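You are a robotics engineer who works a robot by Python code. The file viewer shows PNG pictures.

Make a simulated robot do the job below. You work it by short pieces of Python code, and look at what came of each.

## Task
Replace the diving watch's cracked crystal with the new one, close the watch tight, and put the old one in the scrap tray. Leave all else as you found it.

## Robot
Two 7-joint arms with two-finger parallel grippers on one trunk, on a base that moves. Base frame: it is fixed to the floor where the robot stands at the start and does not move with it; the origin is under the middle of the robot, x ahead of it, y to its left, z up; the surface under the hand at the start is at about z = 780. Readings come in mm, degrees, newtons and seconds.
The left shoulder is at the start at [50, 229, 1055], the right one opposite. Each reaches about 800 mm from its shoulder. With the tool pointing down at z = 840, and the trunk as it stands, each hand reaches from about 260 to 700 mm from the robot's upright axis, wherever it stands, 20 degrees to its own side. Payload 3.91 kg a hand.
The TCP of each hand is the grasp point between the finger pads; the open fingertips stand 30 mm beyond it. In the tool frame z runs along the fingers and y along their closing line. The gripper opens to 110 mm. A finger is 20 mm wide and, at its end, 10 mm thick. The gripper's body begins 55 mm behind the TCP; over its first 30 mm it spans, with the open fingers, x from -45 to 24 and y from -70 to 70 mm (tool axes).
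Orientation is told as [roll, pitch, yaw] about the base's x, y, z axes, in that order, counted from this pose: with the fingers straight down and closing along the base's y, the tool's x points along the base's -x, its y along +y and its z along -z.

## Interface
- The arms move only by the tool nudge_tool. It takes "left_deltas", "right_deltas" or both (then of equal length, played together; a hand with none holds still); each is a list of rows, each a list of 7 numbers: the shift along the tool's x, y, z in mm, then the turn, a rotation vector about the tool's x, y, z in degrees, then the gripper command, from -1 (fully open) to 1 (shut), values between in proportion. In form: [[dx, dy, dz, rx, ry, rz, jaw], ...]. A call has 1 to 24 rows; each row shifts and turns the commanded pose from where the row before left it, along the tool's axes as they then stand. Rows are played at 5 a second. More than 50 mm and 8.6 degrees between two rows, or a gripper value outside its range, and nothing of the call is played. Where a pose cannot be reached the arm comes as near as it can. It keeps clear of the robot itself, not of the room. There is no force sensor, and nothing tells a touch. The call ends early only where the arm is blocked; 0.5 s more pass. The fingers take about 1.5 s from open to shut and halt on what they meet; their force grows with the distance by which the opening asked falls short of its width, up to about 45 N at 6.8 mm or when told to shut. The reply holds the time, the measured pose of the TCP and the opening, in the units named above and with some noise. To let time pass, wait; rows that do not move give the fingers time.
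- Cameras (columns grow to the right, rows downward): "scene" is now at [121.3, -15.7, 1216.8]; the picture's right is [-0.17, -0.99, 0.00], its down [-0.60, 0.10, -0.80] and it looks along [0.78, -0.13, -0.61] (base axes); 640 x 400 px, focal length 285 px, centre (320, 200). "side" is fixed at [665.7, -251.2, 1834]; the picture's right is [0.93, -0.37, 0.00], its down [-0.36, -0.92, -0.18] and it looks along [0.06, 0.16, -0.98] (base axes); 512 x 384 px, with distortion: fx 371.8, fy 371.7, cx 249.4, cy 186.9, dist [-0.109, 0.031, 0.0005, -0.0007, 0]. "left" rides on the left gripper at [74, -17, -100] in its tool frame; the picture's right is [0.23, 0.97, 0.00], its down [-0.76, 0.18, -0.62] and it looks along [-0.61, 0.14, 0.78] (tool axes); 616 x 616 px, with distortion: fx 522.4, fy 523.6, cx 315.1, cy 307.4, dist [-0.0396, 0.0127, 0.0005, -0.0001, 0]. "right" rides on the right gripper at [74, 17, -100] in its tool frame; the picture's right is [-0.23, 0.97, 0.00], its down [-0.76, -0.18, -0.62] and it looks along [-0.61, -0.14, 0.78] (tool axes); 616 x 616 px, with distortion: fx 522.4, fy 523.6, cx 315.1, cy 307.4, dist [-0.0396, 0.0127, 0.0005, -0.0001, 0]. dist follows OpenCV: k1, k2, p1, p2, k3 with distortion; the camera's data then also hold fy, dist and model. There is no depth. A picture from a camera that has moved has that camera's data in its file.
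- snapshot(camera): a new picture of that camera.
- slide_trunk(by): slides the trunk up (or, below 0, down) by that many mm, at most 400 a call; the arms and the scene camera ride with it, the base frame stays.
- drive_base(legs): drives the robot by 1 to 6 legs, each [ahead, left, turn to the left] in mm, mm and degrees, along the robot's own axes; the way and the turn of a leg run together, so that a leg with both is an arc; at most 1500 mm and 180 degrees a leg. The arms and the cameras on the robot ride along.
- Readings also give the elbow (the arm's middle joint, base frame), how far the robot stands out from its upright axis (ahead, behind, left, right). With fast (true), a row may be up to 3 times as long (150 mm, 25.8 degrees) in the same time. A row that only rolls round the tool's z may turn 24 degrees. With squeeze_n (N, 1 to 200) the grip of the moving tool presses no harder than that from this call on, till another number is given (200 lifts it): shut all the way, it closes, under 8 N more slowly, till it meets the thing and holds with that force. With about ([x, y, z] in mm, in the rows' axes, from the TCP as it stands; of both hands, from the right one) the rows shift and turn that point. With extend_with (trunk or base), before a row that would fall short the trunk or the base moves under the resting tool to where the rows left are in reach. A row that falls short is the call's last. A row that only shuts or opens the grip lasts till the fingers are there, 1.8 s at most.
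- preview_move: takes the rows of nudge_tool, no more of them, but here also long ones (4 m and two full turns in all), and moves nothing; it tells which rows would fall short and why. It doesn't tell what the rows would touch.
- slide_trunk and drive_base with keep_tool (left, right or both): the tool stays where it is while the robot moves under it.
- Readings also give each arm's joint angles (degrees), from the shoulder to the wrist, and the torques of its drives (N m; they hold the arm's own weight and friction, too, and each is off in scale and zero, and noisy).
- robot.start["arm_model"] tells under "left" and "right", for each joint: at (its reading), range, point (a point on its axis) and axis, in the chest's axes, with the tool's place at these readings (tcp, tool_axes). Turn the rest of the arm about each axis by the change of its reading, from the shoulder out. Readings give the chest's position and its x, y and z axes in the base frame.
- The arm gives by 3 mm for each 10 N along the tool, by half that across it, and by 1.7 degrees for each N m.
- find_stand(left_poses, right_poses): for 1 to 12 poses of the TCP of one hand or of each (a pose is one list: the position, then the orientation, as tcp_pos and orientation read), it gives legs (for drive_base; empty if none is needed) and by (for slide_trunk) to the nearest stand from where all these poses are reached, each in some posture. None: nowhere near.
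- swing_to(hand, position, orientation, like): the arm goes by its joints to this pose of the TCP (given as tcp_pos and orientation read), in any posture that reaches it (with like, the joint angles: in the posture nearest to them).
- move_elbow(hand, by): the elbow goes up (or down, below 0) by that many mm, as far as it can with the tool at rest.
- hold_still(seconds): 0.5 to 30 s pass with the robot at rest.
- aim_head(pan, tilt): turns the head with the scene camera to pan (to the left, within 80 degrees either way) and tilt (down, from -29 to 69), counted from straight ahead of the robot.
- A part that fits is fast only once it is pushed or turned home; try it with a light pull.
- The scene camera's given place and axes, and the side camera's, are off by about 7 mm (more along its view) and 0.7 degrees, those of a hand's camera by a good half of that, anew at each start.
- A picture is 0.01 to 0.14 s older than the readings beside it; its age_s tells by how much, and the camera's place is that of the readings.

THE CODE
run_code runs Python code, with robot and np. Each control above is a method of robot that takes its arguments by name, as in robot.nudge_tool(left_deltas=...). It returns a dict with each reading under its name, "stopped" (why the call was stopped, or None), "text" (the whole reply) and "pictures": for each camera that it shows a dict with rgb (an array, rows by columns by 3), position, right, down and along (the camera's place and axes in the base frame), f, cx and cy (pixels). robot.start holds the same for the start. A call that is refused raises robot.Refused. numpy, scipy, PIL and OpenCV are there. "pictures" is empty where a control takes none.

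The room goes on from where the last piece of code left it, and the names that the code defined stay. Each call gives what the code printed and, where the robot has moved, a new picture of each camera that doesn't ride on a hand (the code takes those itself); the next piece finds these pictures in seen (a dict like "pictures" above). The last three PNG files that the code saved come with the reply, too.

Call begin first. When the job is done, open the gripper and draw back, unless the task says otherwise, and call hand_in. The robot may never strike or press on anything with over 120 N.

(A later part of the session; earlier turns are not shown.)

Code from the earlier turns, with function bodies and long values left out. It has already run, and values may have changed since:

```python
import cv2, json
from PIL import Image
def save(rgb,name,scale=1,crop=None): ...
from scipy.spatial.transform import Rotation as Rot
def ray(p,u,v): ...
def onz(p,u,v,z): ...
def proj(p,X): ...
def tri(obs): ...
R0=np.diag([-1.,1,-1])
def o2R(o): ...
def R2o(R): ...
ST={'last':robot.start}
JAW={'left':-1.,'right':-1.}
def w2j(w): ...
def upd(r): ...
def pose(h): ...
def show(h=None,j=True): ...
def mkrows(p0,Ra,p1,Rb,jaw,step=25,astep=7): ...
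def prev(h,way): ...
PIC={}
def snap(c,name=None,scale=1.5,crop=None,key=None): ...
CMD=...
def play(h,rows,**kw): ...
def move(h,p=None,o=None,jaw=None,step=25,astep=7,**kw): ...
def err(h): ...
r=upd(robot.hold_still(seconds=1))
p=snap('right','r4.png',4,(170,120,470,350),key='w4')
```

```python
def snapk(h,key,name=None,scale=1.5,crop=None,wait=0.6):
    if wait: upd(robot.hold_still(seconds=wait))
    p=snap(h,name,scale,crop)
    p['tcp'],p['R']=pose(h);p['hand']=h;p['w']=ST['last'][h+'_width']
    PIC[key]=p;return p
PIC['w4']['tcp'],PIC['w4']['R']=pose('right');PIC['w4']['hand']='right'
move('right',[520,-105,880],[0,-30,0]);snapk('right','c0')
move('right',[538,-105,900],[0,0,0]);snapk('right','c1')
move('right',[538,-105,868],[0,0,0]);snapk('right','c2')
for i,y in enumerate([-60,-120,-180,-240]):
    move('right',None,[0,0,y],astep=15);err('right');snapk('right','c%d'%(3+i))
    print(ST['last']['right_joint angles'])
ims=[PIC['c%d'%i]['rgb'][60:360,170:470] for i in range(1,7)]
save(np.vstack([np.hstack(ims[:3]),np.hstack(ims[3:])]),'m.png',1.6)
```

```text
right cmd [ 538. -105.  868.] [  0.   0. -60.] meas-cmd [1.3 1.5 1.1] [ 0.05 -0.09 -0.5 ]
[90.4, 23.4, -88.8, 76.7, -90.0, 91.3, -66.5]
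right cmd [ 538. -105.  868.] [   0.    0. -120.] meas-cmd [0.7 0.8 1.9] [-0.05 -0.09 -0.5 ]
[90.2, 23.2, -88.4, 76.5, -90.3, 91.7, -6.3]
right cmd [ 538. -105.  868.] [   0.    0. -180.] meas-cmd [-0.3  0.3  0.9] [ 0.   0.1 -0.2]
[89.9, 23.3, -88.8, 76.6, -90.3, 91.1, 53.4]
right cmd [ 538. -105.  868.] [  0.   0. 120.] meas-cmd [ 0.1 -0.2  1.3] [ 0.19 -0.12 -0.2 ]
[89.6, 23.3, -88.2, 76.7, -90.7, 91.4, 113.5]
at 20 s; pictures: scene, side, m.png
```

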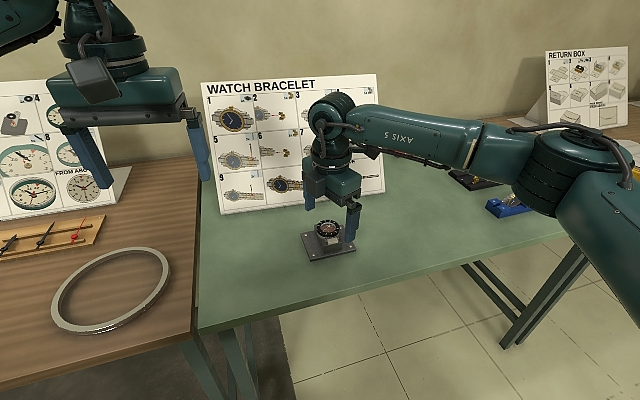

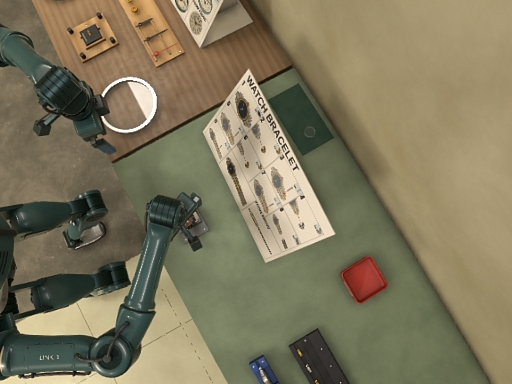

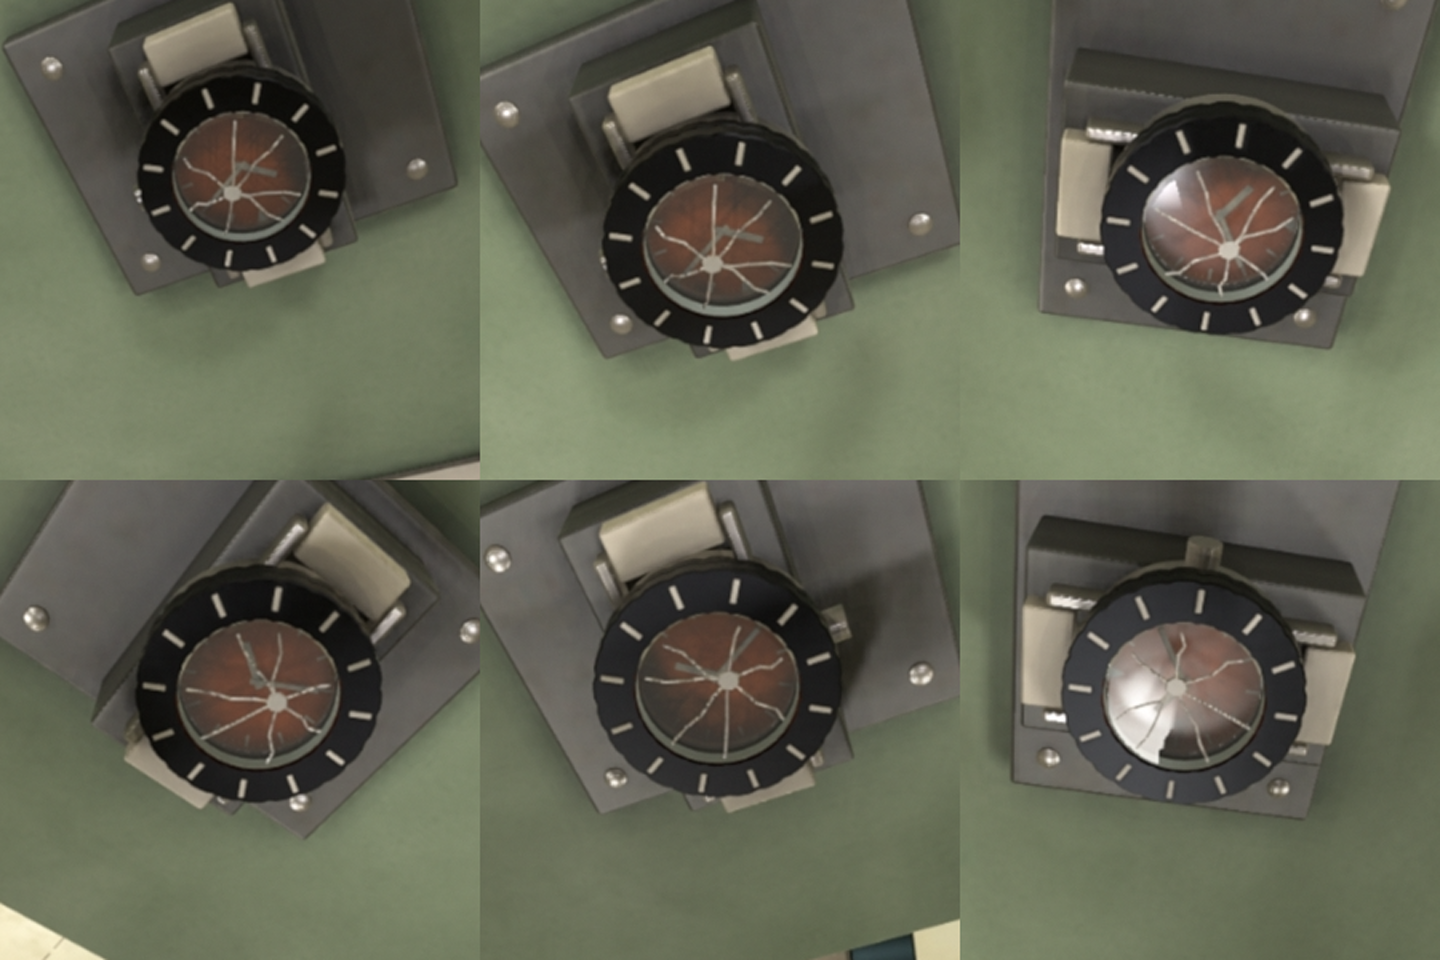

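```python
from scipy import ndimage as ndi
from scipy.optimize import least_squares
def marks(p,roi=None,dbg=False):
    g=cv2.cvtColor(p['rgb'],cv2.COLOR_RGB2GRAY).astype(np.float32)
    bg=cv2.morphologyEx(g,cv2.MORPH_OPEN,cv2.getStructuringElement(cv2.MORPH_ELLIPSE,(9,9)))
    th=g-bg
    lab,n=ndi.label(th>45)
    out=[]
    for i,s in enumerate(ndi.find_objects(lab)):
        m=lab==(i+1);a=m.sum()
        if a<12 or a>140: continue
        d2=ndi.binary_dilation(m,iterations=2);ring=ndi.binary_dilation(d2,iterations=1)&~d2
        if np.median(g[ring])>75: continue
        c=p['rgb'][ring].astype(float).mean(0)
        if c[0]-c[2]>14 or c[1]-c[2]>14: continue
        w=np.clip(g-np.median(g[ring])-15,0,None)*d2
        yy,xx=np.nonzero(d2);ww=w[yy,xx]
        u,v=(xx*ww).sum()/ww.sum(),(yy*ww).sum()/ww.sum()
        if roi and not(roi[0]<u<roi[2] and roi[1]<v<roi[3]): continue
        out.append((u,v))
    return np.array(out)
NOM={}
def nomcam(p):
    R=p['R'];M=np.array([p['right'],p['down'],p['along']]).T
    return R.T@(p['position']-p['tcp']),R.T@M
ts=[nomcam(PIC['c%d'%i]) for i in range(7)]
print(np.array([t[0] for t in ts]));
NOM['right']=(np.mean([t[0] for t in ts],0),Rot.from_matrix([t[1] for t in ts]).mean().as_matrix())
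print(NOM['right'])
for i in range(7):
    p=PIC['c%d'%i];m=marks(p,(200,80,440,330));p['marks']=m
    print(i,len(m),m.mean(0))
X,_=tri([(PIC['c%d'%i],*PIC['c%d'%i]['marks'].mean(0)) for i in range(7)]);print(X,_)
for i in range(7):
    p=PIC['c%d'%i];W=np.array([onz(p,u,v,X[2]) for u,v in p['marks']])-X
    print(np.hypot(W[:,0],W[:,1]),np.degrees(np.arctan2(W[:,1],W[:,0]))%30)
```

```text
[[ 74.69  16.68 -99.56]
 [ 74.16  16.99 -99.24]
 [ 75.16  16.61 -97.87]
 [ 72.6   15.97 -99.54]
 [ 71.91  17.66 -98.14]
 [ 75.13  17.67 -99.7 ]
 [ 72.13  17.67 -99.49]]
(array([ 73.68,  17.03, -99.08]), array([[-0.23, -0.76, -0.61],
       [ 0.97, -0.18, -0.14],
       [-0.  , -0.62,  0.78]]))
0 15 [314.14 147.77]
1 13 [315.55 171.88]
2 12 [321.37 214.36]
3 14 [332.21 207.5 ]
4 12 [331.09 195.4 ]
5 14 [321.17 186.01]
6 13 [308.01 190.21]
[ 542.63 -105.49  819.85] [3.1, 0.9, 2.5, 1.9, 2.4, 2.5, 3.1]
[27.09 23.86 16.46 14.85 19.3  15.38 22.42 17.63 25.   12.56 20.62 26.59
 23.83 26.91 25.81] [ 7.87  0.39 25.2   5.04 21.29 16.57 22.55 23.72 27.03 18.92 24.88  3.19
 21.88  9.95 16.6 ]
[20.47 19.08 21.77 18.02 22.72 17.65 21.71 23.16 18.02 22.89 19.15 21.96
 20.63] [ 0.57  1.25  1.85  4.03  4.48  8.22 26.43  7.9  12.54 11.36 15.31 14.21
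 15.76]
[21.73 20.85 22.24 19.73 22.22 18.74 21.78 18.04 20.9  18.06 19.76 18.79] [ 4.23  2.51  6.63  2.08  9.34  3.28 11.86  6.16 13.62  9.75 14.01 12.63]
[20.11 19.1  21.13 18.52 21.98 18.5  24.45 22.48 18.97 27.32 22.46 19.93
 21.94 21.08] [ 2.35  3.64  2.65  6.24  4.24  9.44 25.31  6.66 12.21 22.34  9.45 13.66
 11.89 13.45]
[18.5  17.55 19.99 17.5  21.53 18.09 22.76 19.45 23.36 21.08 23.33 22.42] [ 1.13  5.05 29.47 10.06  0.22 14.35  2.81 16.44  6.52 16.17 10.46 13.93]
[30.29 19.72 19.14 20.39 19.08 21.14 19.2  21.63 15.92 19.76 21.86 20.48
 21.76 21.19] [ 9.93  4.62  6.21  4.    8.35  4.5  10.43  5.96  9.35 11.8   7.94 12.21
  9.99 11.57]
[23.65 18.66 16.77 20.94 15.96 23.01 16.59 24.42 18.42 24.87 20.72 24.34
 22.88] [21.66 26.07  0.27 25.81  7.7  28.45 15.42  2.96 19.96  8.26 20.53 13.58
 17.97]
at 20 s; pictures: none, as the robot has not moved
```

```python
for i in range(5):
    r=robot.snapshot(camera='right');p=r['pictures']['right']
    m=marks(p,(200,80,440,330))
    print(r.get('right_tcp_pos'),r.get('right_orientation'),p['position'],p['along']*100,len(m),m.mean(0))
print(r['text'])
for i in range(5):
    r=upd(robot.hold_still(seconds=0.5));p=robot.snapshot(camera='right')['pictures']['right'];m=marks(p,(200,80,440,330))
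    print(r.get('right_tcp_pos'),r.get('right_orientation'),r['right_joint angles'],p['position'],len(m),m.mean(0))
```

```text
None None [ 558.4 -177.   968.7] [-17.88  59.93 -78.02] 13 [308.09 190.19]
None None [ 558.4 -177.   968.7] [-17.88  59.93 -78.02] 13 [307.97 190.21]
None None [ 558.4 -177.   968.7] [-17.88  59.93 -78.02] 13 [308.16 190.17]
None None [ 558.4 -177.   968.7] [-17.88  59.93 -78.02] 13 [311.49 199.21]
None None [ 558.4 -177.   968.7] [-17.88  59.93 -78.02] 13 [308.16 190.16]
taken
[538.1, -105.3, 869.4] [-0.2, -0.1, 119.8] [89.6, 23.3, -88.2, 76.7, -90.7, 91.4, 113.5] [ 558.5 -177.   968.6] 12 [311.18 185.94]
[538.1, -105.2, 869.4] [-0.2, -0.1, 119.8] [89.6, 23.3, -88.2, 76.7, -90.7, 91.4, 113.5] [ 558.5 -177.   968.6] 16 [316.51 200.78]
[538.1, -105.2, 869.4] [-0.2, -0.1, 119.8] [89.6, 23.3, -88.2, 76.7, -90.7, 91.4, 113.5] [ 558.4 -177.   968.6] 14 [310.08 193.  ]
[538.1, -105.2, 869.4] [-0.2, -0.1, 119.8] [89.6, 23.3, -88.2, 76.7, -90.7, 91.4, 113.5] [ 558.4 -177.   968.6] 15 [311.38 203.58]
[538.1, -105.2, 869.4] [-0.2, -0.1, 119.8] [89.6, 23.3, -88.2, 76.7, -90.7, 91.4, 113.5] [ 558.5 -177.   968.6] 14 [312.37 201.19]
at 23 s; pictures: scene, side
```

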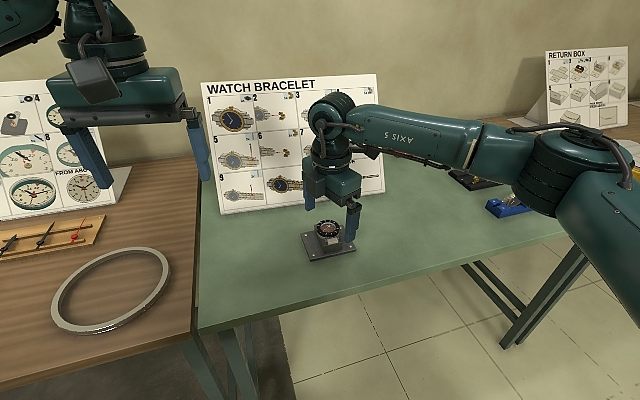

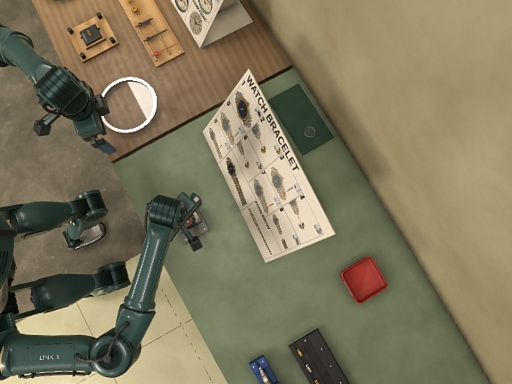

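```python
def fitring(p,c0,r0=20.3,ph0=8.,z=None):
    # match blobs to a 12-mark ring lying level near c0; returns index->pixel
    m=marks(p);W=np.array([onz(p,u,v,c0[2]) for u,v in m])[:,:2]
    best=None
    for dx in np.arange(-6,6.1,1):
        for dy in np.arange(-6,6.1,1):
            d=W-(np.array(c0[:2])+[dx,dy]);rr=np.hypot(*d.T);a=np.degrees(np.arctan2(d[:,1],d[:,0]))
            ok=abs(rr-r0)<1.5
            if ok.sum()<4: continue
            zc=np.exp(1j*np.radians(a[ok]*12)).sum();sc=abs(zc)-0.3*abs(rr[ok]-r0).sum()
            if best is None or sc>best[0]: best=(sc,dx,dy,np.degrees(np.angle(zc))/12,ok,a)
    sc,dx,dy,ph,ok,a=best
    if ph0 is not None: ph=ph0+((ph-ph0+15)%30-15)
    k=np.round((a-ph)/30);ok=ok&(abs(a-ph-30*k)<4)
    return (k[ok]%12).astype(int),m[ok],ph
def ringpts(c,r,ph,k): 
    a=np.radians(ph+30*np.array(k));return np.array(c)+np.c_[r*np.cos(a),r*np.sin(a),0*a]
keys=['c%d'%i for i in range(7)]
for k in keys:
    p=PIC[k];p['k'],p['m'],ph=fitring(p,[541,-105,820]);print(k,len(p['k']),ph)
def campose(p,x,mode):
    if mode=='tcp':
        t,M=NOM[p['hand']];o=p['tcp']+p['R']@t;Mw=p['R']@M
    else:
        o=np.array(p['position']);Mw=np.array([p['right'],p['down'],p['along']]).T
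        Mw=Rot.from_matrix(Mw).as_matrix()
    o=o+Mw@x[:3];Mw=Mw@Rot.from_rotvec(np.radians(x[3:6])).as_matrix()
    q=dict(p);q['position']=o;q['right'],q['down'],q['along']=Mw.T
    return q
for mode in ['tcp','cam']:
    def f(x):
        res=[]
        for k in keys:
            p=PIC[k];q=campose(p,x[:6],mode)
            res.append((proj(q,ringpts(x[6:9],x[9],x[10],p['k']))-p['m']).ravel())
        return np.concatenate(res+[x[:3]/4*1.0,x[3:6]/0.4*1.0])
    s=least_squares(f,[0,0,0,0,0,0,541,-105,820,20.3,8])
    print(mode,s.x,'rms',np.sqrt(np.mean(s.fun**2)))
    for k in keys:
        p=PIC[k];q=campose(p,s.x[:6],mode);e=proj(q,ringpts(s.x[6:9],s.x[9],s.x[10],p['k']))-p['m'];print('  ',k,e.mean(0),e.std(0))
```

```text
c0 9 8.104860902894108
c1 12 8.125441069514935
c2 12 8.013117371236834
c3 12 7.986154559281278
c4 12 8.038076372319464
c5 12 8.130940605365167
c6 12 8.072758927492083
tcp [  -1.56    2.37  -14.57   -0.66   -0.28    0.43  542.54 -104.65  825.18
   21.56    7.58] rms 1.790328833897565
   c0 [ 0.43 -0.2 ] [0.4  0.28]
   c1 [0.32 0.32] [0.45 0.29]
   c2 [ 1.9  -1.17] [0.2  0.21]
   c3 [-3.63  2.57] [0.27 0.57]
   c4 [ 0.22 -1.33] [0.28 0.26]
   c5 [ 1.73 -2.46] [0.33 0.15]
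   c6 [-0.89  2.27] [0.07 0.37]
cam [  -1.08    1.31  -22.07   -1.03   -0.39   -0.15  542.04 -105.2   822.43
   22.72    8.06] rms 2.042824346654226
   c0 [ 0.51 -0.22] [0.56 0.34]
   c1 [-0.16  0.93] [0.7  0.33]
   c2 [1.75 2.66] [0.25 0.37]
   c3 [-1.71 -1.02] [0.21 0.44]
   c4 [-2.09 -2.35] [0.3  0.12]
   c5 [3.12 2.88] [0.34 0.76]
   c6 [-1.31 -2.86] [0.22 0.09]
at 23 s; pictures: none, as the robot has not moved
```

```python
def toolcam(h,x=np.zeros(6)):
    t,M=NOM[h];o=t+M@x[:3];Mw=M@Rot.from_rotvec(np.radians(x[3:6])).as_matrix()
    q={k:PIC['c1'][k] for k in ('f','fy','cx','cy','dist')};q['position']=o;q['right'],q['down'],q['along']=Mw.T
    return q
NOM['right']=(np.array([74.,17,-100]),NOM['right'][1])
q=toolcam('right')
print(proj(q,[[10,-55,30],[-10,-55,30],[10,55,30],[-10,55,30]])*1.5)
move('right',[480,-200,900],[0,0,-180],astep=15)
move('right',None,[0,0,-90],astep=15)
move('right',None,[0,0,0],astep=15)
ims=[]
for w in (110,60,20):
    play('right',[[0,0,0,0,0,0,w2j(w)]]);p=snapk('right','f%d'%w);print(p['w'])
    ims.append(p['rgb'][120:330,80:580])
save(np.vstack(ims),'m.png',3)
```

```text
[[184.7  359.6 ]
 [227.36 440.14]
 [768.41 236.04]
 [768.53 334.8 ]]
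Traceback (most recent call last):
  File "code10", line 9, in <module>
    move('right',[480,-200,900],[0,0,-180],astep=15)
    ~~~~^^^^^^^^^^^^^^^^^^^^^^^^^^^^^^^^^^^^^^^^^^^^
  File "code5", line 22, in move
    return play(h,mkrows(p0,Ra,p1,Rb,JAW[h] if jaw is None else jaw,step,astep),**kw)
  File "code5", line 9, in play
    r=upd(robot.nudge_tool(**{h+'_deltas':ch},**kw))
          ~~~~~~~~~~~~~~~~^^^^^^^^^^^^^^^^^^^^^^^^^
Refused: row 1 steps farther than a row can; nothing moved
at 23 s; pictures: scene, side
```

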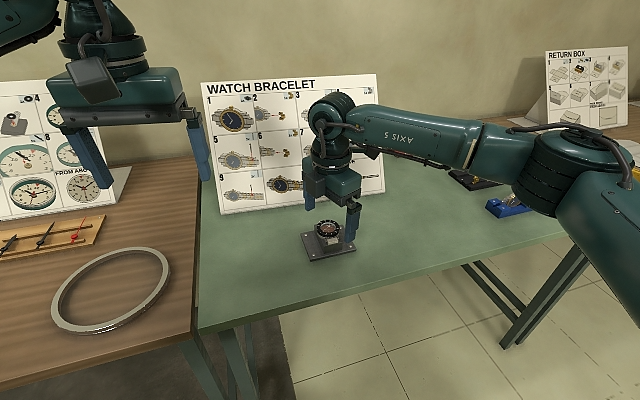

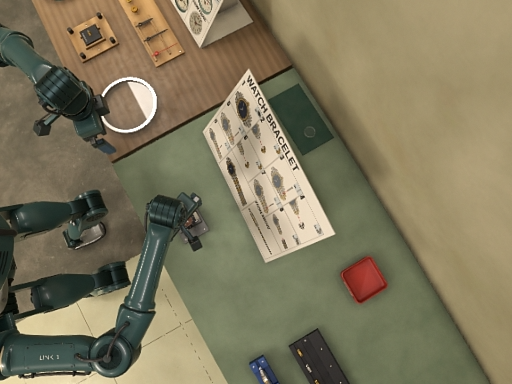

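```python
def cal(key):
    p=snapk('right',key);p['k'],p['m'],ph=fitring(p,[542,-105,820]);print(key,len(p['k']),round(ph,2));keys.append(key)
move('right',[538,-105,930],None);cal('c7')
move('right',None,[0,0,-180],astep=15);cal('c8')
move('right',[550,-105,858],None);cal('c9')
move('right',[542,-105,858],[0,0,-135]);cal('c10')
move('right',[542,-90,858],[0,0,-90]);cal('c11')
move('right',[542,-105,930],[0,0,-45]);cal('c12')
move('right',[525,-105,858],[0,0,0]);cal('c13')
move('right',[542,-105,900],[0,20,0]);cal('c14')
move('right',[520,-240,900],[0,0,0])
ims=[]
for w in (110,60,20):
    play('right',[[0,0,0,0,0,0,w2j(w)]]);p=snapk('right','f%d'%w);print(p['w'])
    ims.append(p['rgb'][120:330,80:580])
save(np.vstack(ims),'m.png',3)
```

```text
c7 12 8.09
c8 12 8.09
c9 12 7.97
c10 12 8.05
c11 12 8.06
c12 12 8.02
c13 12 7.96
c14 12 7.92
109.9
60.1
20.3
at 45 s; pictures: scene, side, m.png
```

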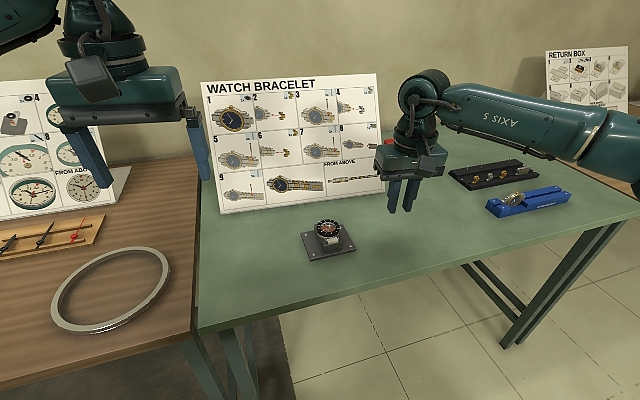

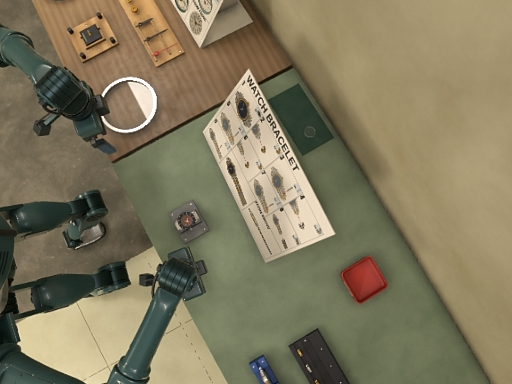

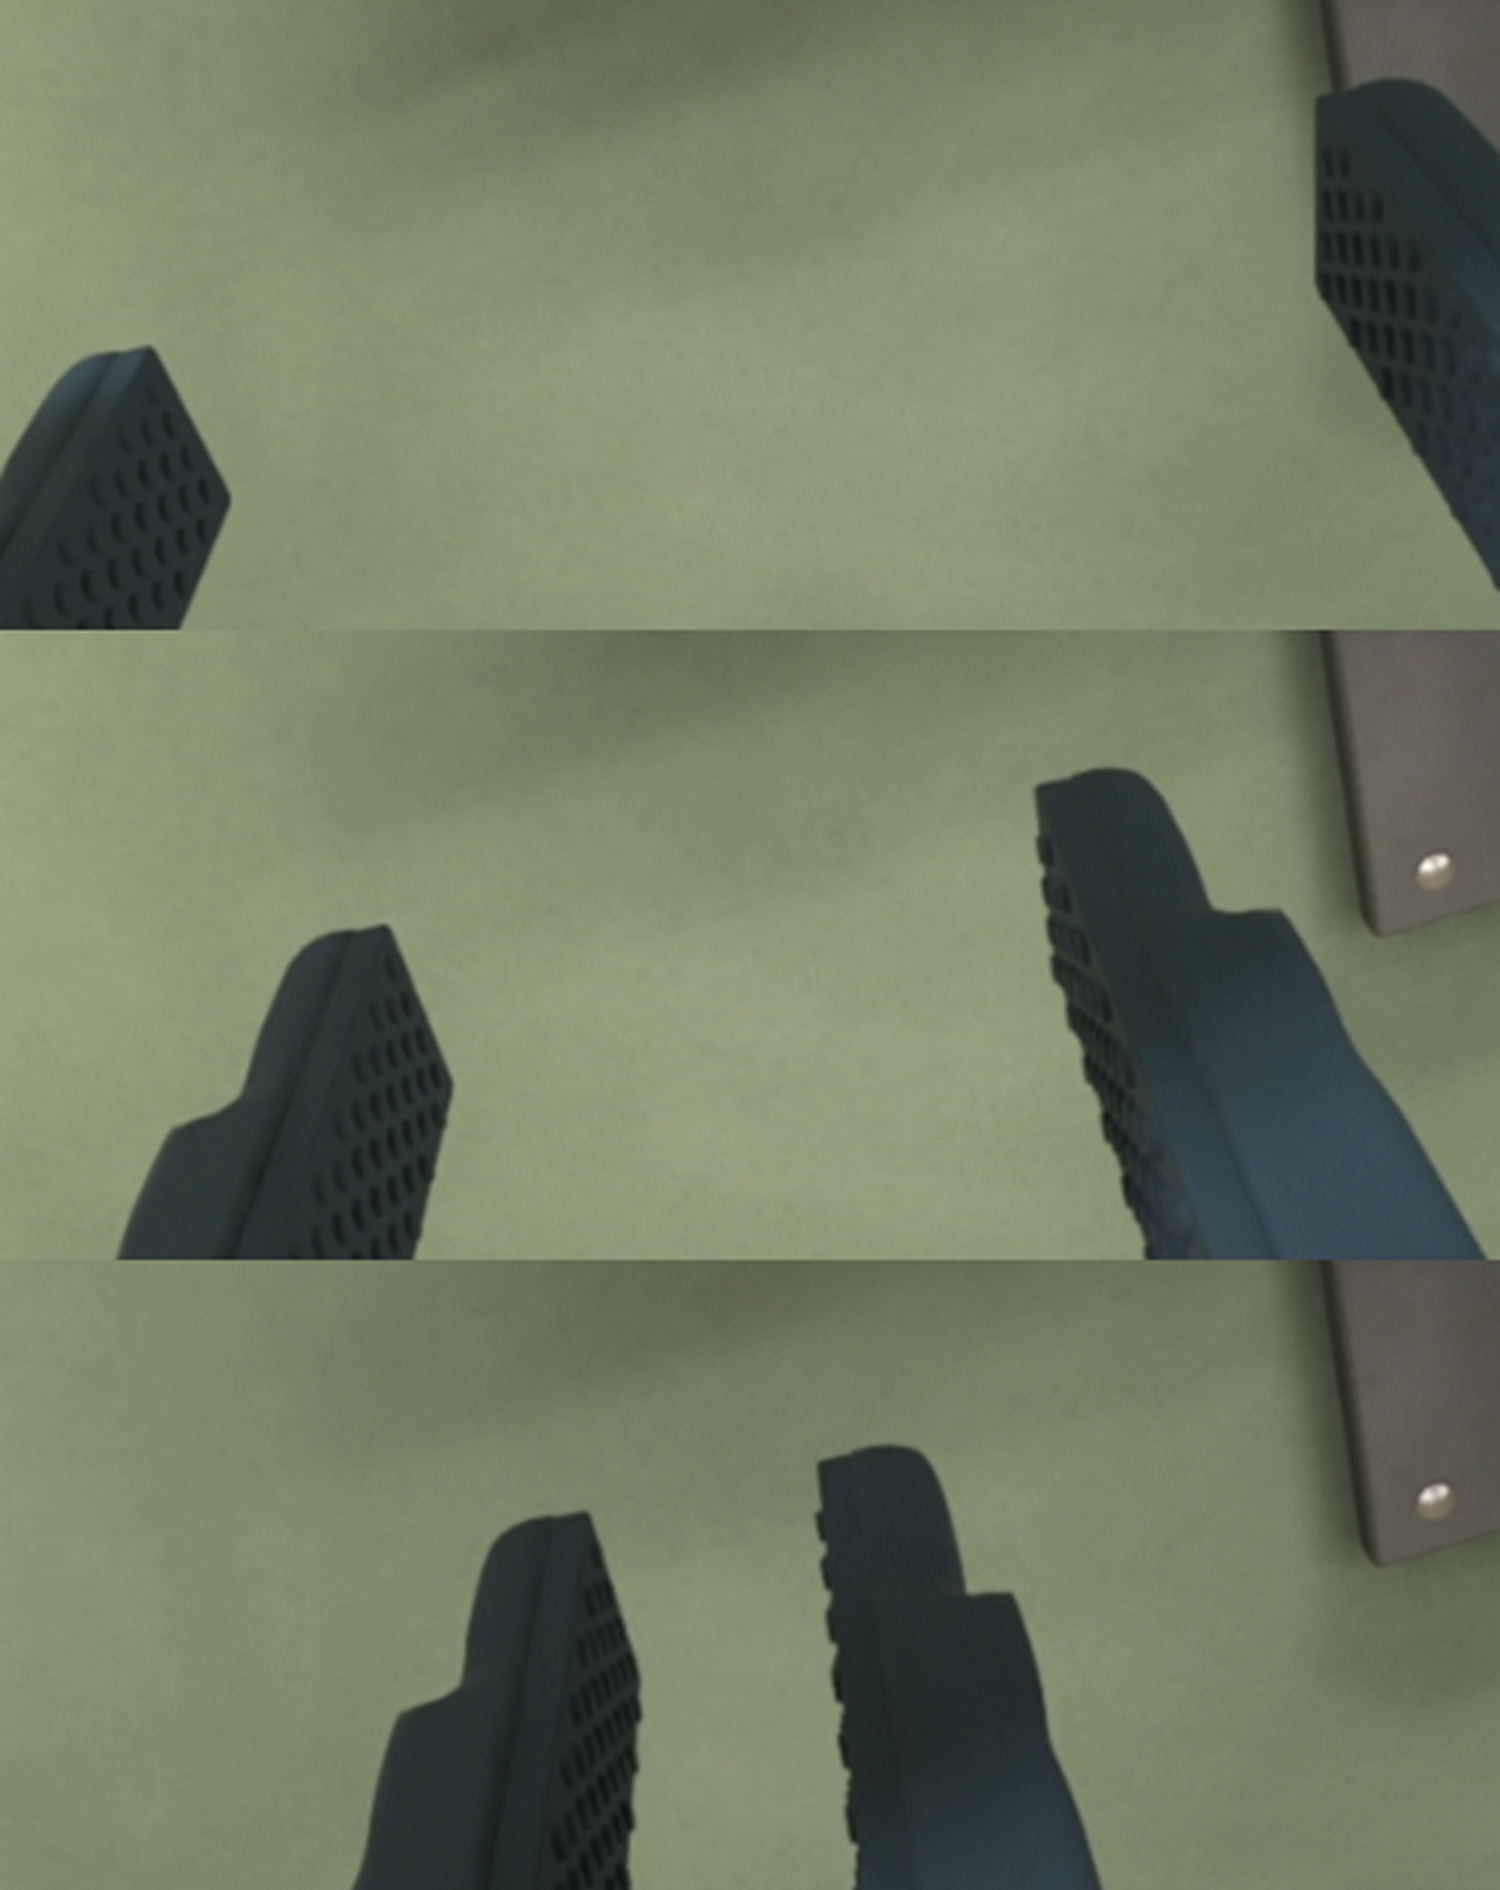

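```python
FO=[(109.9,-1,1,152,345),(109.9,-1,-1,232,499),(109.9,1,1,1316,97),(109.9,1,-1,1315,286),(60.1,-1,1,388,294),(60.1,-1,-1,454,456),(60.1,1,1,1035,157),(20.3,-1,1,588,250),(20.3,-1,-1,640,420),(20.3,1,1,817,204)]
ts=[nomcam(PIC[k]) for k in keys]
print(np.mean([t[0] for t in ts],0),np.std([t[0] for t in ts],0))
NOM['right']=(np.array([74.,17,-100]),Rot.from_matrix([t[1] for t in ts]).mean().as_matrix())
def toolpose_from_cam(p):
    t,M=NOM[p['hand']];Mw=Rot.from_matrix(np.array([p['right'],p['down'],p['along']]).T).as_matrix()
    R=Mw@M.T;return np.array(p['position'])-R@t,R
for k in keys:
    p=PIC[k];a,R=toolpose_from_cam(p);print(k,a-p['tcp'],np.degrees(Rot.from_matrix(R@p['R'].T).as_rotvec()))
def worldcam(h,x,tp,R):
    q=toolcam(h,x);q['position']=tp+R@q['position']
    for k in ('right','down','along'): q[k]=R@q[k]
    return q
def bundle(mode,usef=True):
    n=len(keys)
    def f(x):
        res=[]
        for i,k in enumerate(keys):
            p=PIC[k];a,Rc=toolpose_from_cam(p)
            tp={'tcp':p['tcp'],'cam':a,'avg':(a+p['tcp'])/2}[mode];R=Rc
            d=x[14+6*i:20+6*i]
            q=worldcam('right',x[:6],tp+d[:3],Rot.from_rotvec(np.radians(d[3:])).as_matrix()@R)
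            res.append((proj(q,ringpts(x[6:9],x[9],x[10],p['k']))-p['m']).ravel()/0.25)
            res.append(d[:3]/0.6);res.append(d[3:]/0.1)
        q=toolcam('right',x[:6])
        if usef:
            X=[[sx*(10+x[11]),sy*(w/2+x[12]),30+x[13]] for w,sy,sx,u,v in FO]
            U=np.array([[(u+.5)/3-.5+80,(v+.5)/3-.5+120] for w,sy,sx,u,v in FO])
            res.append((proj(q,X)-U).ravel()/0.6)
        return np.concatenate(res+[x[:3]/3,x[3:6]/0.4,x[11:14]/[0.5,0.5,0.3]])
    s=least_squares(f,np.r_[0,0,0,0,0,0,541,-105,820,20.3,8,np.zeros(3+6*n)])
    cov=np.linalg.inv(s.jac.T@s.jac)
    print(mode,usef,s.x[:14],'cost',s.cost,'\n  sd',np.sqrt(np.diag(cov))[:14],'\n  view sd',s.x[14:].reshape(-1,6).std(0))
    return s
for mode in ['tcp','cam','avg']:
    s=bundle(mode,False);s=bundle(mode,True)
```

```text
[ 73.45  17.03 -99.17] [1.08 0.98 1.03]
c0 [-0.33 -0.32 -0.63] [ 0.03 -0.05 -0.01]
c1 [-0.05  0.13 -0.7 ] [-0.05 -0.03  0.17]
c2 [-1.15 -0.16 -2.16] [0.06 0.01 0.08]
c3 [-0.48 -1.92 -0.38] [-0.11  0.18  0.03]
c4 [-0.68 -2.12 -1.76] [-0.07  0.03 -0.15]
c5 [ 1.17 -0.79 -0.35] [-0.04 -0.03  0.04]
c6 [-1.66  1.27 -0.49] [-0.02  0.1  -0.02]
c7 [-0.51 -0.96 -0.7 ] [-0.06 -0.04  0.13]
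c8 [-1.63  0.42  1.65] [0.04 0.01 0.01]
c9 [-1.12  0.12 -0.64] [ 0.03  0.02 -0.08]
c10 [ 0.85 -1.4  -2.14] [ 0.04 -0.15 -0.07]
c11 [-0.53 -0.22  0.6 ] [0.04 0.11 0.03]
c12 [-1.68 -1.88 -0.9 ] [-0.03 -0.04 -0.04]
c13 [ 1.88  1.46 -2.29] [ 0.07  0.01 -0.11]
c14 [ 0.25 -0.28 -1.97] [ 0.07 -0.01 -0.02]
tcp False [  -0.38    3.07   -2.45    0.03   -0.46   -0.11  542.03 -104.72  827.64
   19.97    7.95    0.      0.     -0.  ] cost 44.400297086726766 
  sd [0.46 0.66 1.1  0.07 0.18 0.2  0.16 0.16 0.99 0.12 0.26 0.5  0.5  0.3 ] 
  view sd [0.63 0.63 0.57 0.02 0.02 0.03]
tcp True [  -0.3     2.32   -2.18    0.02   -0.47   -0.1   542.07 -104.7   826.38
   20.05    7.93   -0.38    0.77   -0.11] cost 49.09574372955904 
  sd [0.25 0.27 0.45 0.07 0.09 0.07 0.16 0.16 0.43 0.06 0.09 0.07 0.11 0.29] 
  view sd [0.65 0.64 0.58 0.02 0.03 0.03]
cam False [  -0.71    2.37   -3.71    0.03   -0.44   -0.06  541.65 -105.09  825.64
   20.18    7.92   -0.     -0.     -0.  ] cost 44.211231035107275 
  sd [0.47 0.66 1.11 0.07 0.18 0.2  0.16 0.16 0.99 0.12 0.26 0.5  0.5  0.3 ] 
  view sd [0.66 0.62 0.55 0.03 0.02 0.03]
cam True [  -0.43    2.33   -2.53    0.03   -0.44   -0.09  541.67 -105.08  825.97
   20.02    7.94   -0.34    0.87   -0.01] cost 50.682997977390215 
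  sd [0.25 0.27 0.46 0.07 0.09 0.07 0.16 0.16 0.43 0.06 0.09 0.07 0.11 0.29] 
  view sd [0.65 0.67 0.61 0.03 0.02 0.03]
avg False [  -0.55    2.72   -3.07    0.03   -0.45   -0.09  541.84 -104.9   826.65
   20.08    7.93   -0.     -0.      0.  ] cost 30.416797346791093 
  sd [0.47 0.66 1.11 0.07 0.18 0.2  0.16 0.16 0.99 0.12 0.26 0.5  0.5  0.3 ] 
  view sd [0.38 0.46 0.36 0.02 0.02 0.03]
avg True [  -0.36    2.32   -2.35    0.02   -0.46   -0.09  541.87 -104.89  826.18
   20.04    7.94   -0.36    0.82   -0.06] cost 34.81311282138808 
  sd [0.25 0.27 0.45 0.07 0.09 0.07 0.16 0.16 0.43 0.06 0.09 0.07 0.11 0.29] 
  view sd [0.42 0.46 0.38 0.02 0.02 0.03]
at 45 s; pictures: none, as the robot has not moved
```

```python
XC={'right':s.x[:6].copy(),'left':np.zeros(6)}
W0=np.array([541.87,-104.89,826.1])
def best(p):
    a,R=toolpose_from_cam(p);return (a+p['tcp'])/2,R
def cam(p,d=np.zeros(3)):
    tp,R=best(p);q=worldcam(p['hand'],XC[p['hand']],tp+d,R);q['rgb']=p['rgb'];return q
def circ(c,r,n=90):
    a=np.linspace(0,2*np.pi,n);return np.array(c)+np.c_[r*np.cos(a),r*np.sin(a),0*a]
def overlay(q,curves,name,scale,crop,rot=False,gain=1.0):
    x0,y0,x1,y1=crop
    im=cv2.resize(q['rgb'][y0:y1,x0:x1],None,fx=scale,fy=scale,interpolation=cv2.INTER_CUBIC)
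    if gain!=1: im=(255*(im/255.)**(1/gain)).astype(np.uint8)
    cols=[(255,0,0),(0,255,0),(0,128,255),(255,255,0),(255,0,255),(0,255,255)]
    for i,c in enumerate(curves):
        uv=(proj(q,c)-[x0,y0]+.5)*scale-.5
        for u,v in uv: cv2.circle(im,(int(round(u)),int(round(v))),1,cols[i%6],-1)
    if rot: im=im[::-1,::-1].copy()
    if name: Image.fromarray(im).save(name)
    return im
q=cam(PIC['w4'])
overlay(q,[circ(W0,24),circ(W0-[0,0,8],24),circ(W0-[0,0,12],23),circ(W0-[0,0,18],23),circ(W0,15.5)],'o1.png',6,(210,110,420,260),True,1.6)
q=cam(PIC['c9'])
overlay(q,[circ(W0,24),circ(W0-[0,0,8],24),circ(W0,15.5)],'o2.png',5,(190,110,430,350),True,1.6)
overlay(cam(PIC['c6']),[circ(W0,24),circ(W0-[0,0,8],24),circ(W0,15.5)],'o3.png',5,(190,70,430,310),True,1.6);
```

```text
at 45 s; pictures: o1.png, o2.png, o3.png
```

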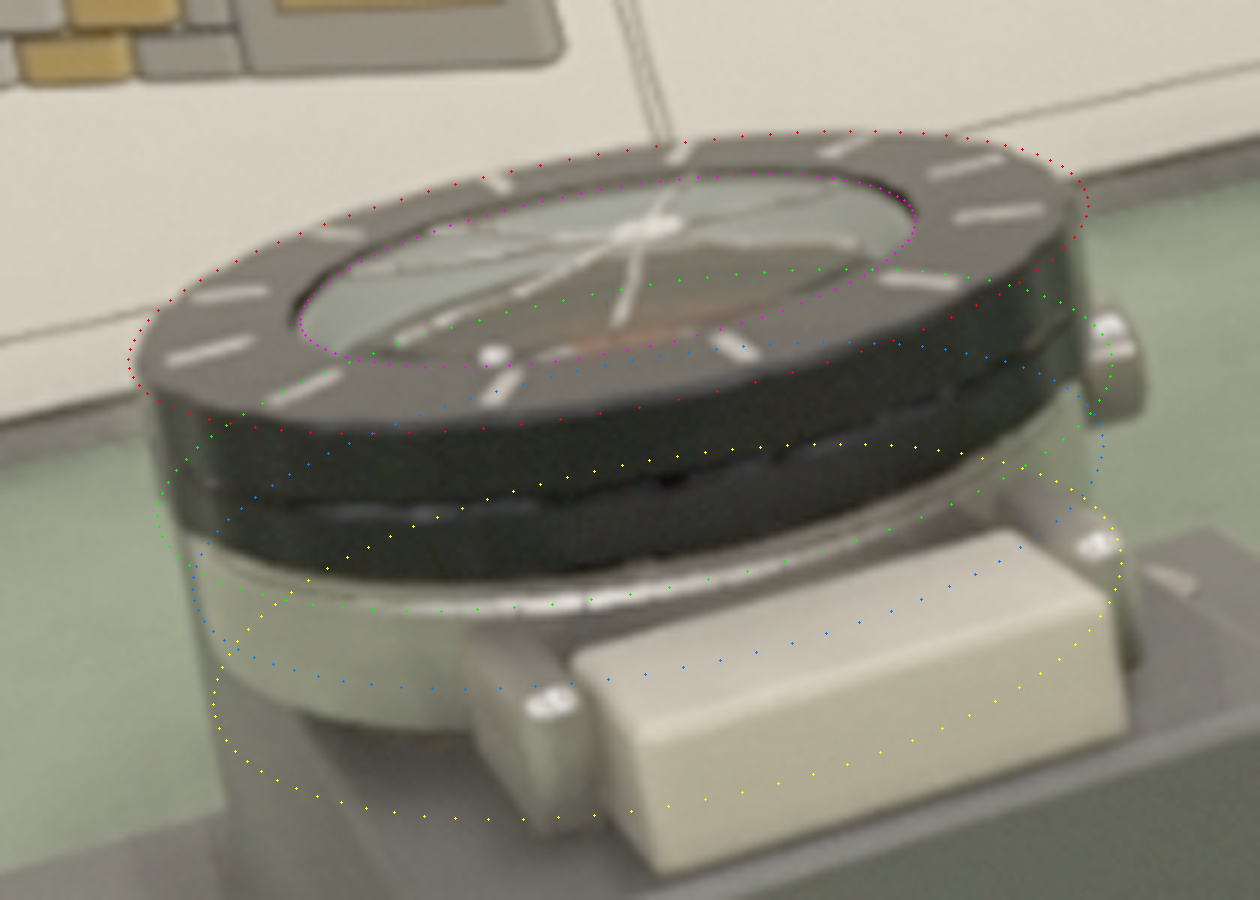

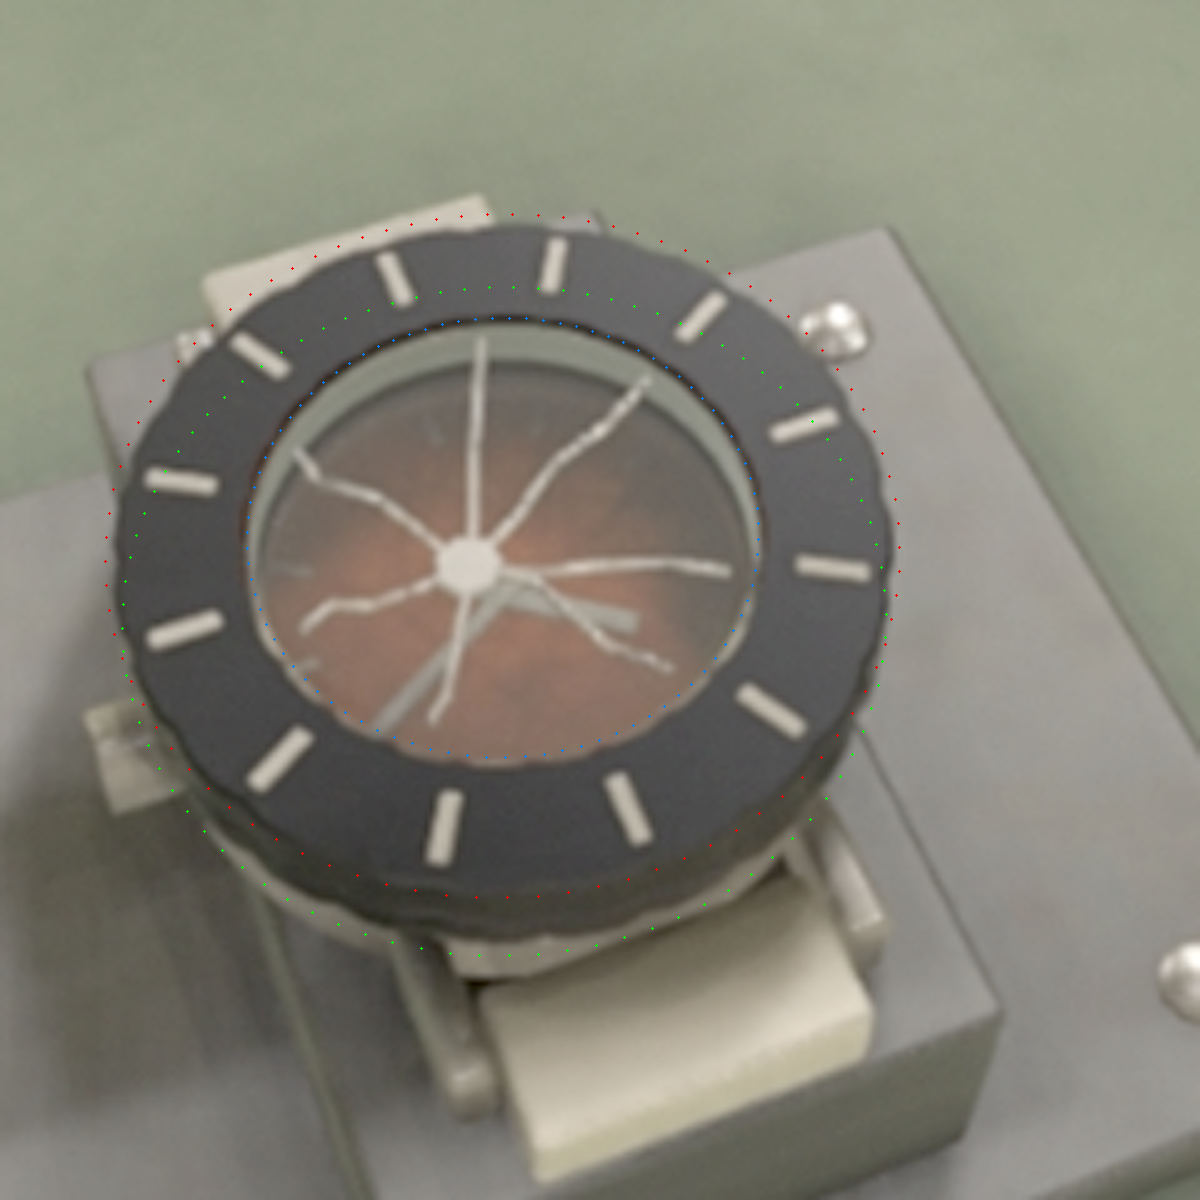

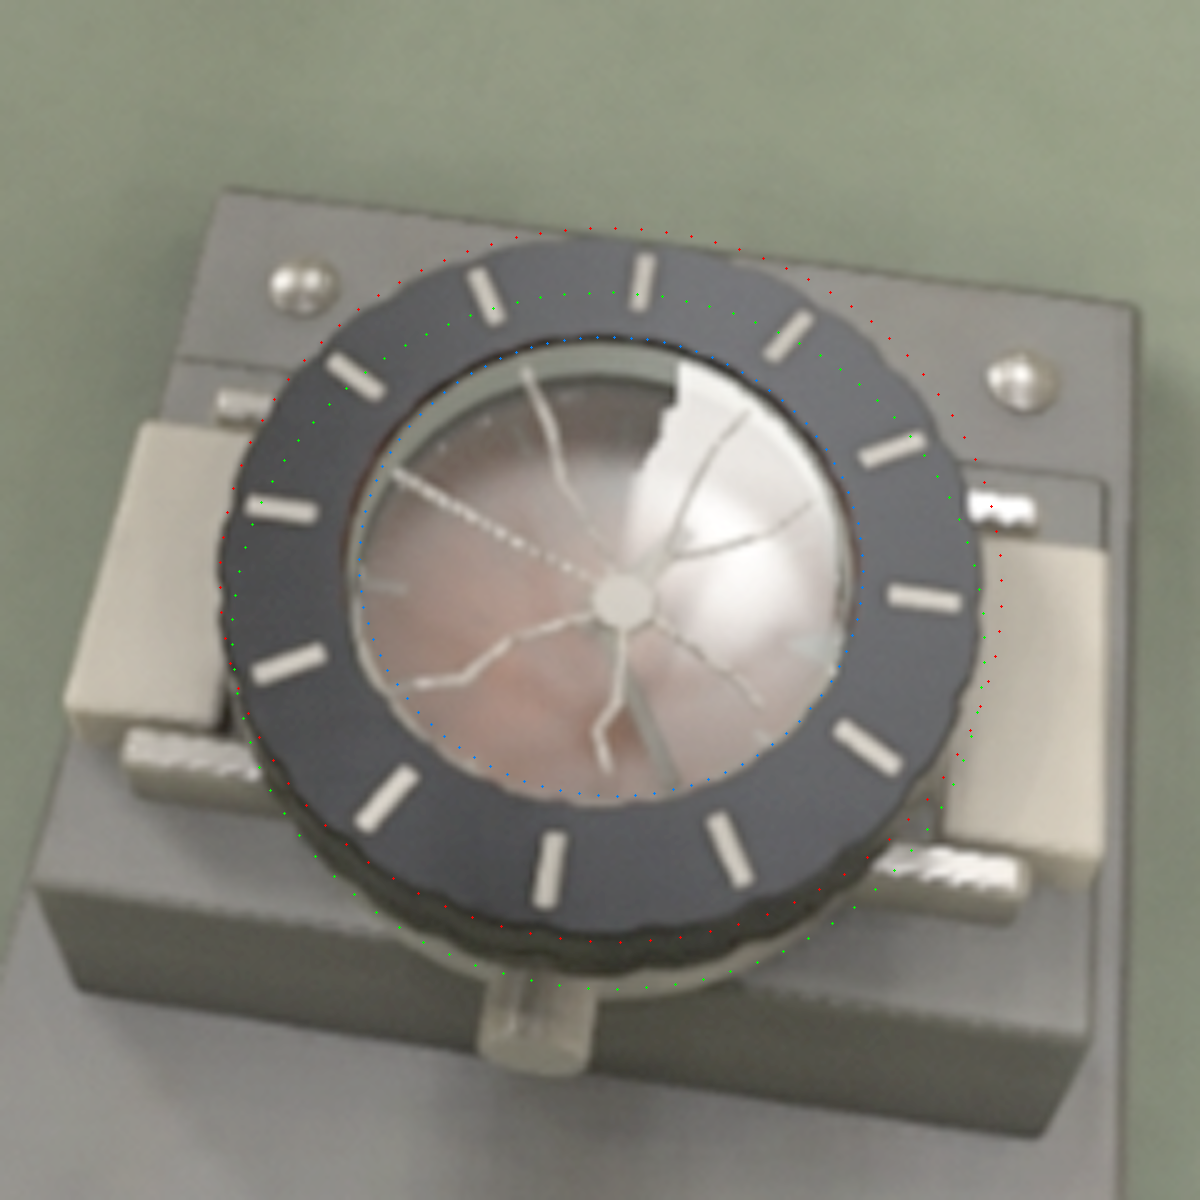

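```python
play('right',[[0,0,0,0,0,0,-1]])
ims=[]
for pan,tilt in [(0,69),(60,35),(-60,35),(0,30)]:
    r=upd(robot.aim_head(pan=pan,tilt=tilt));p=snap('scene',key='h%d_%d'%(pan,tilt));ims.append(p['rgb'])
save(np.vstack([np.hstack(ims[:2]),np.hstack(ims[2:])]),'m.png',1.5)
for h in ('left','right'):
  for o in ([0,0,0],[0,-20,0],[0,-40,0]):
    r=robot.find_stand(**{h+'_poses':[[962,12,813]+o]});print(h,o,r['text'])
r=robot.find_stand(right_poses=[[936,-437,830,0,0,0]]);print(r['text'])
```

```text
left [0, 0, 0] legs: [[225.0, -225.0, 0.0], [0.0, 0.0, -60.0]]
by: 0.0
left [0, -20, 0] legs: [[225.0, -225.0, 0.0], [0.0, 0.0, -60.0]]
by: 0.0
left [0, -40, 0] legs: [[225.0, -150.0, 0.0], [0.0, 0.0, -30.0]]
by: 0.0
right [0, 0, 0] legs: [[225.0, -150.0, 0.0], [0.0, 0.0, 90.0]]
by: 0.0
right [0, -20, 0] legs: [[225.0, -150.0, 0.0], [0.0, 0.0, 90.0]]
by: 0.0
right [0, -40, 0] legs: [[150.0, -75.0, 0.0], [0.0, 0.0, 60.0]]
by: -100.0
legs: [[225.0, -300.0, 0.0], [0.0, 0.0, 60.0]]
by: 0.0
at 54 s; pictures: scene, side, m.png
```

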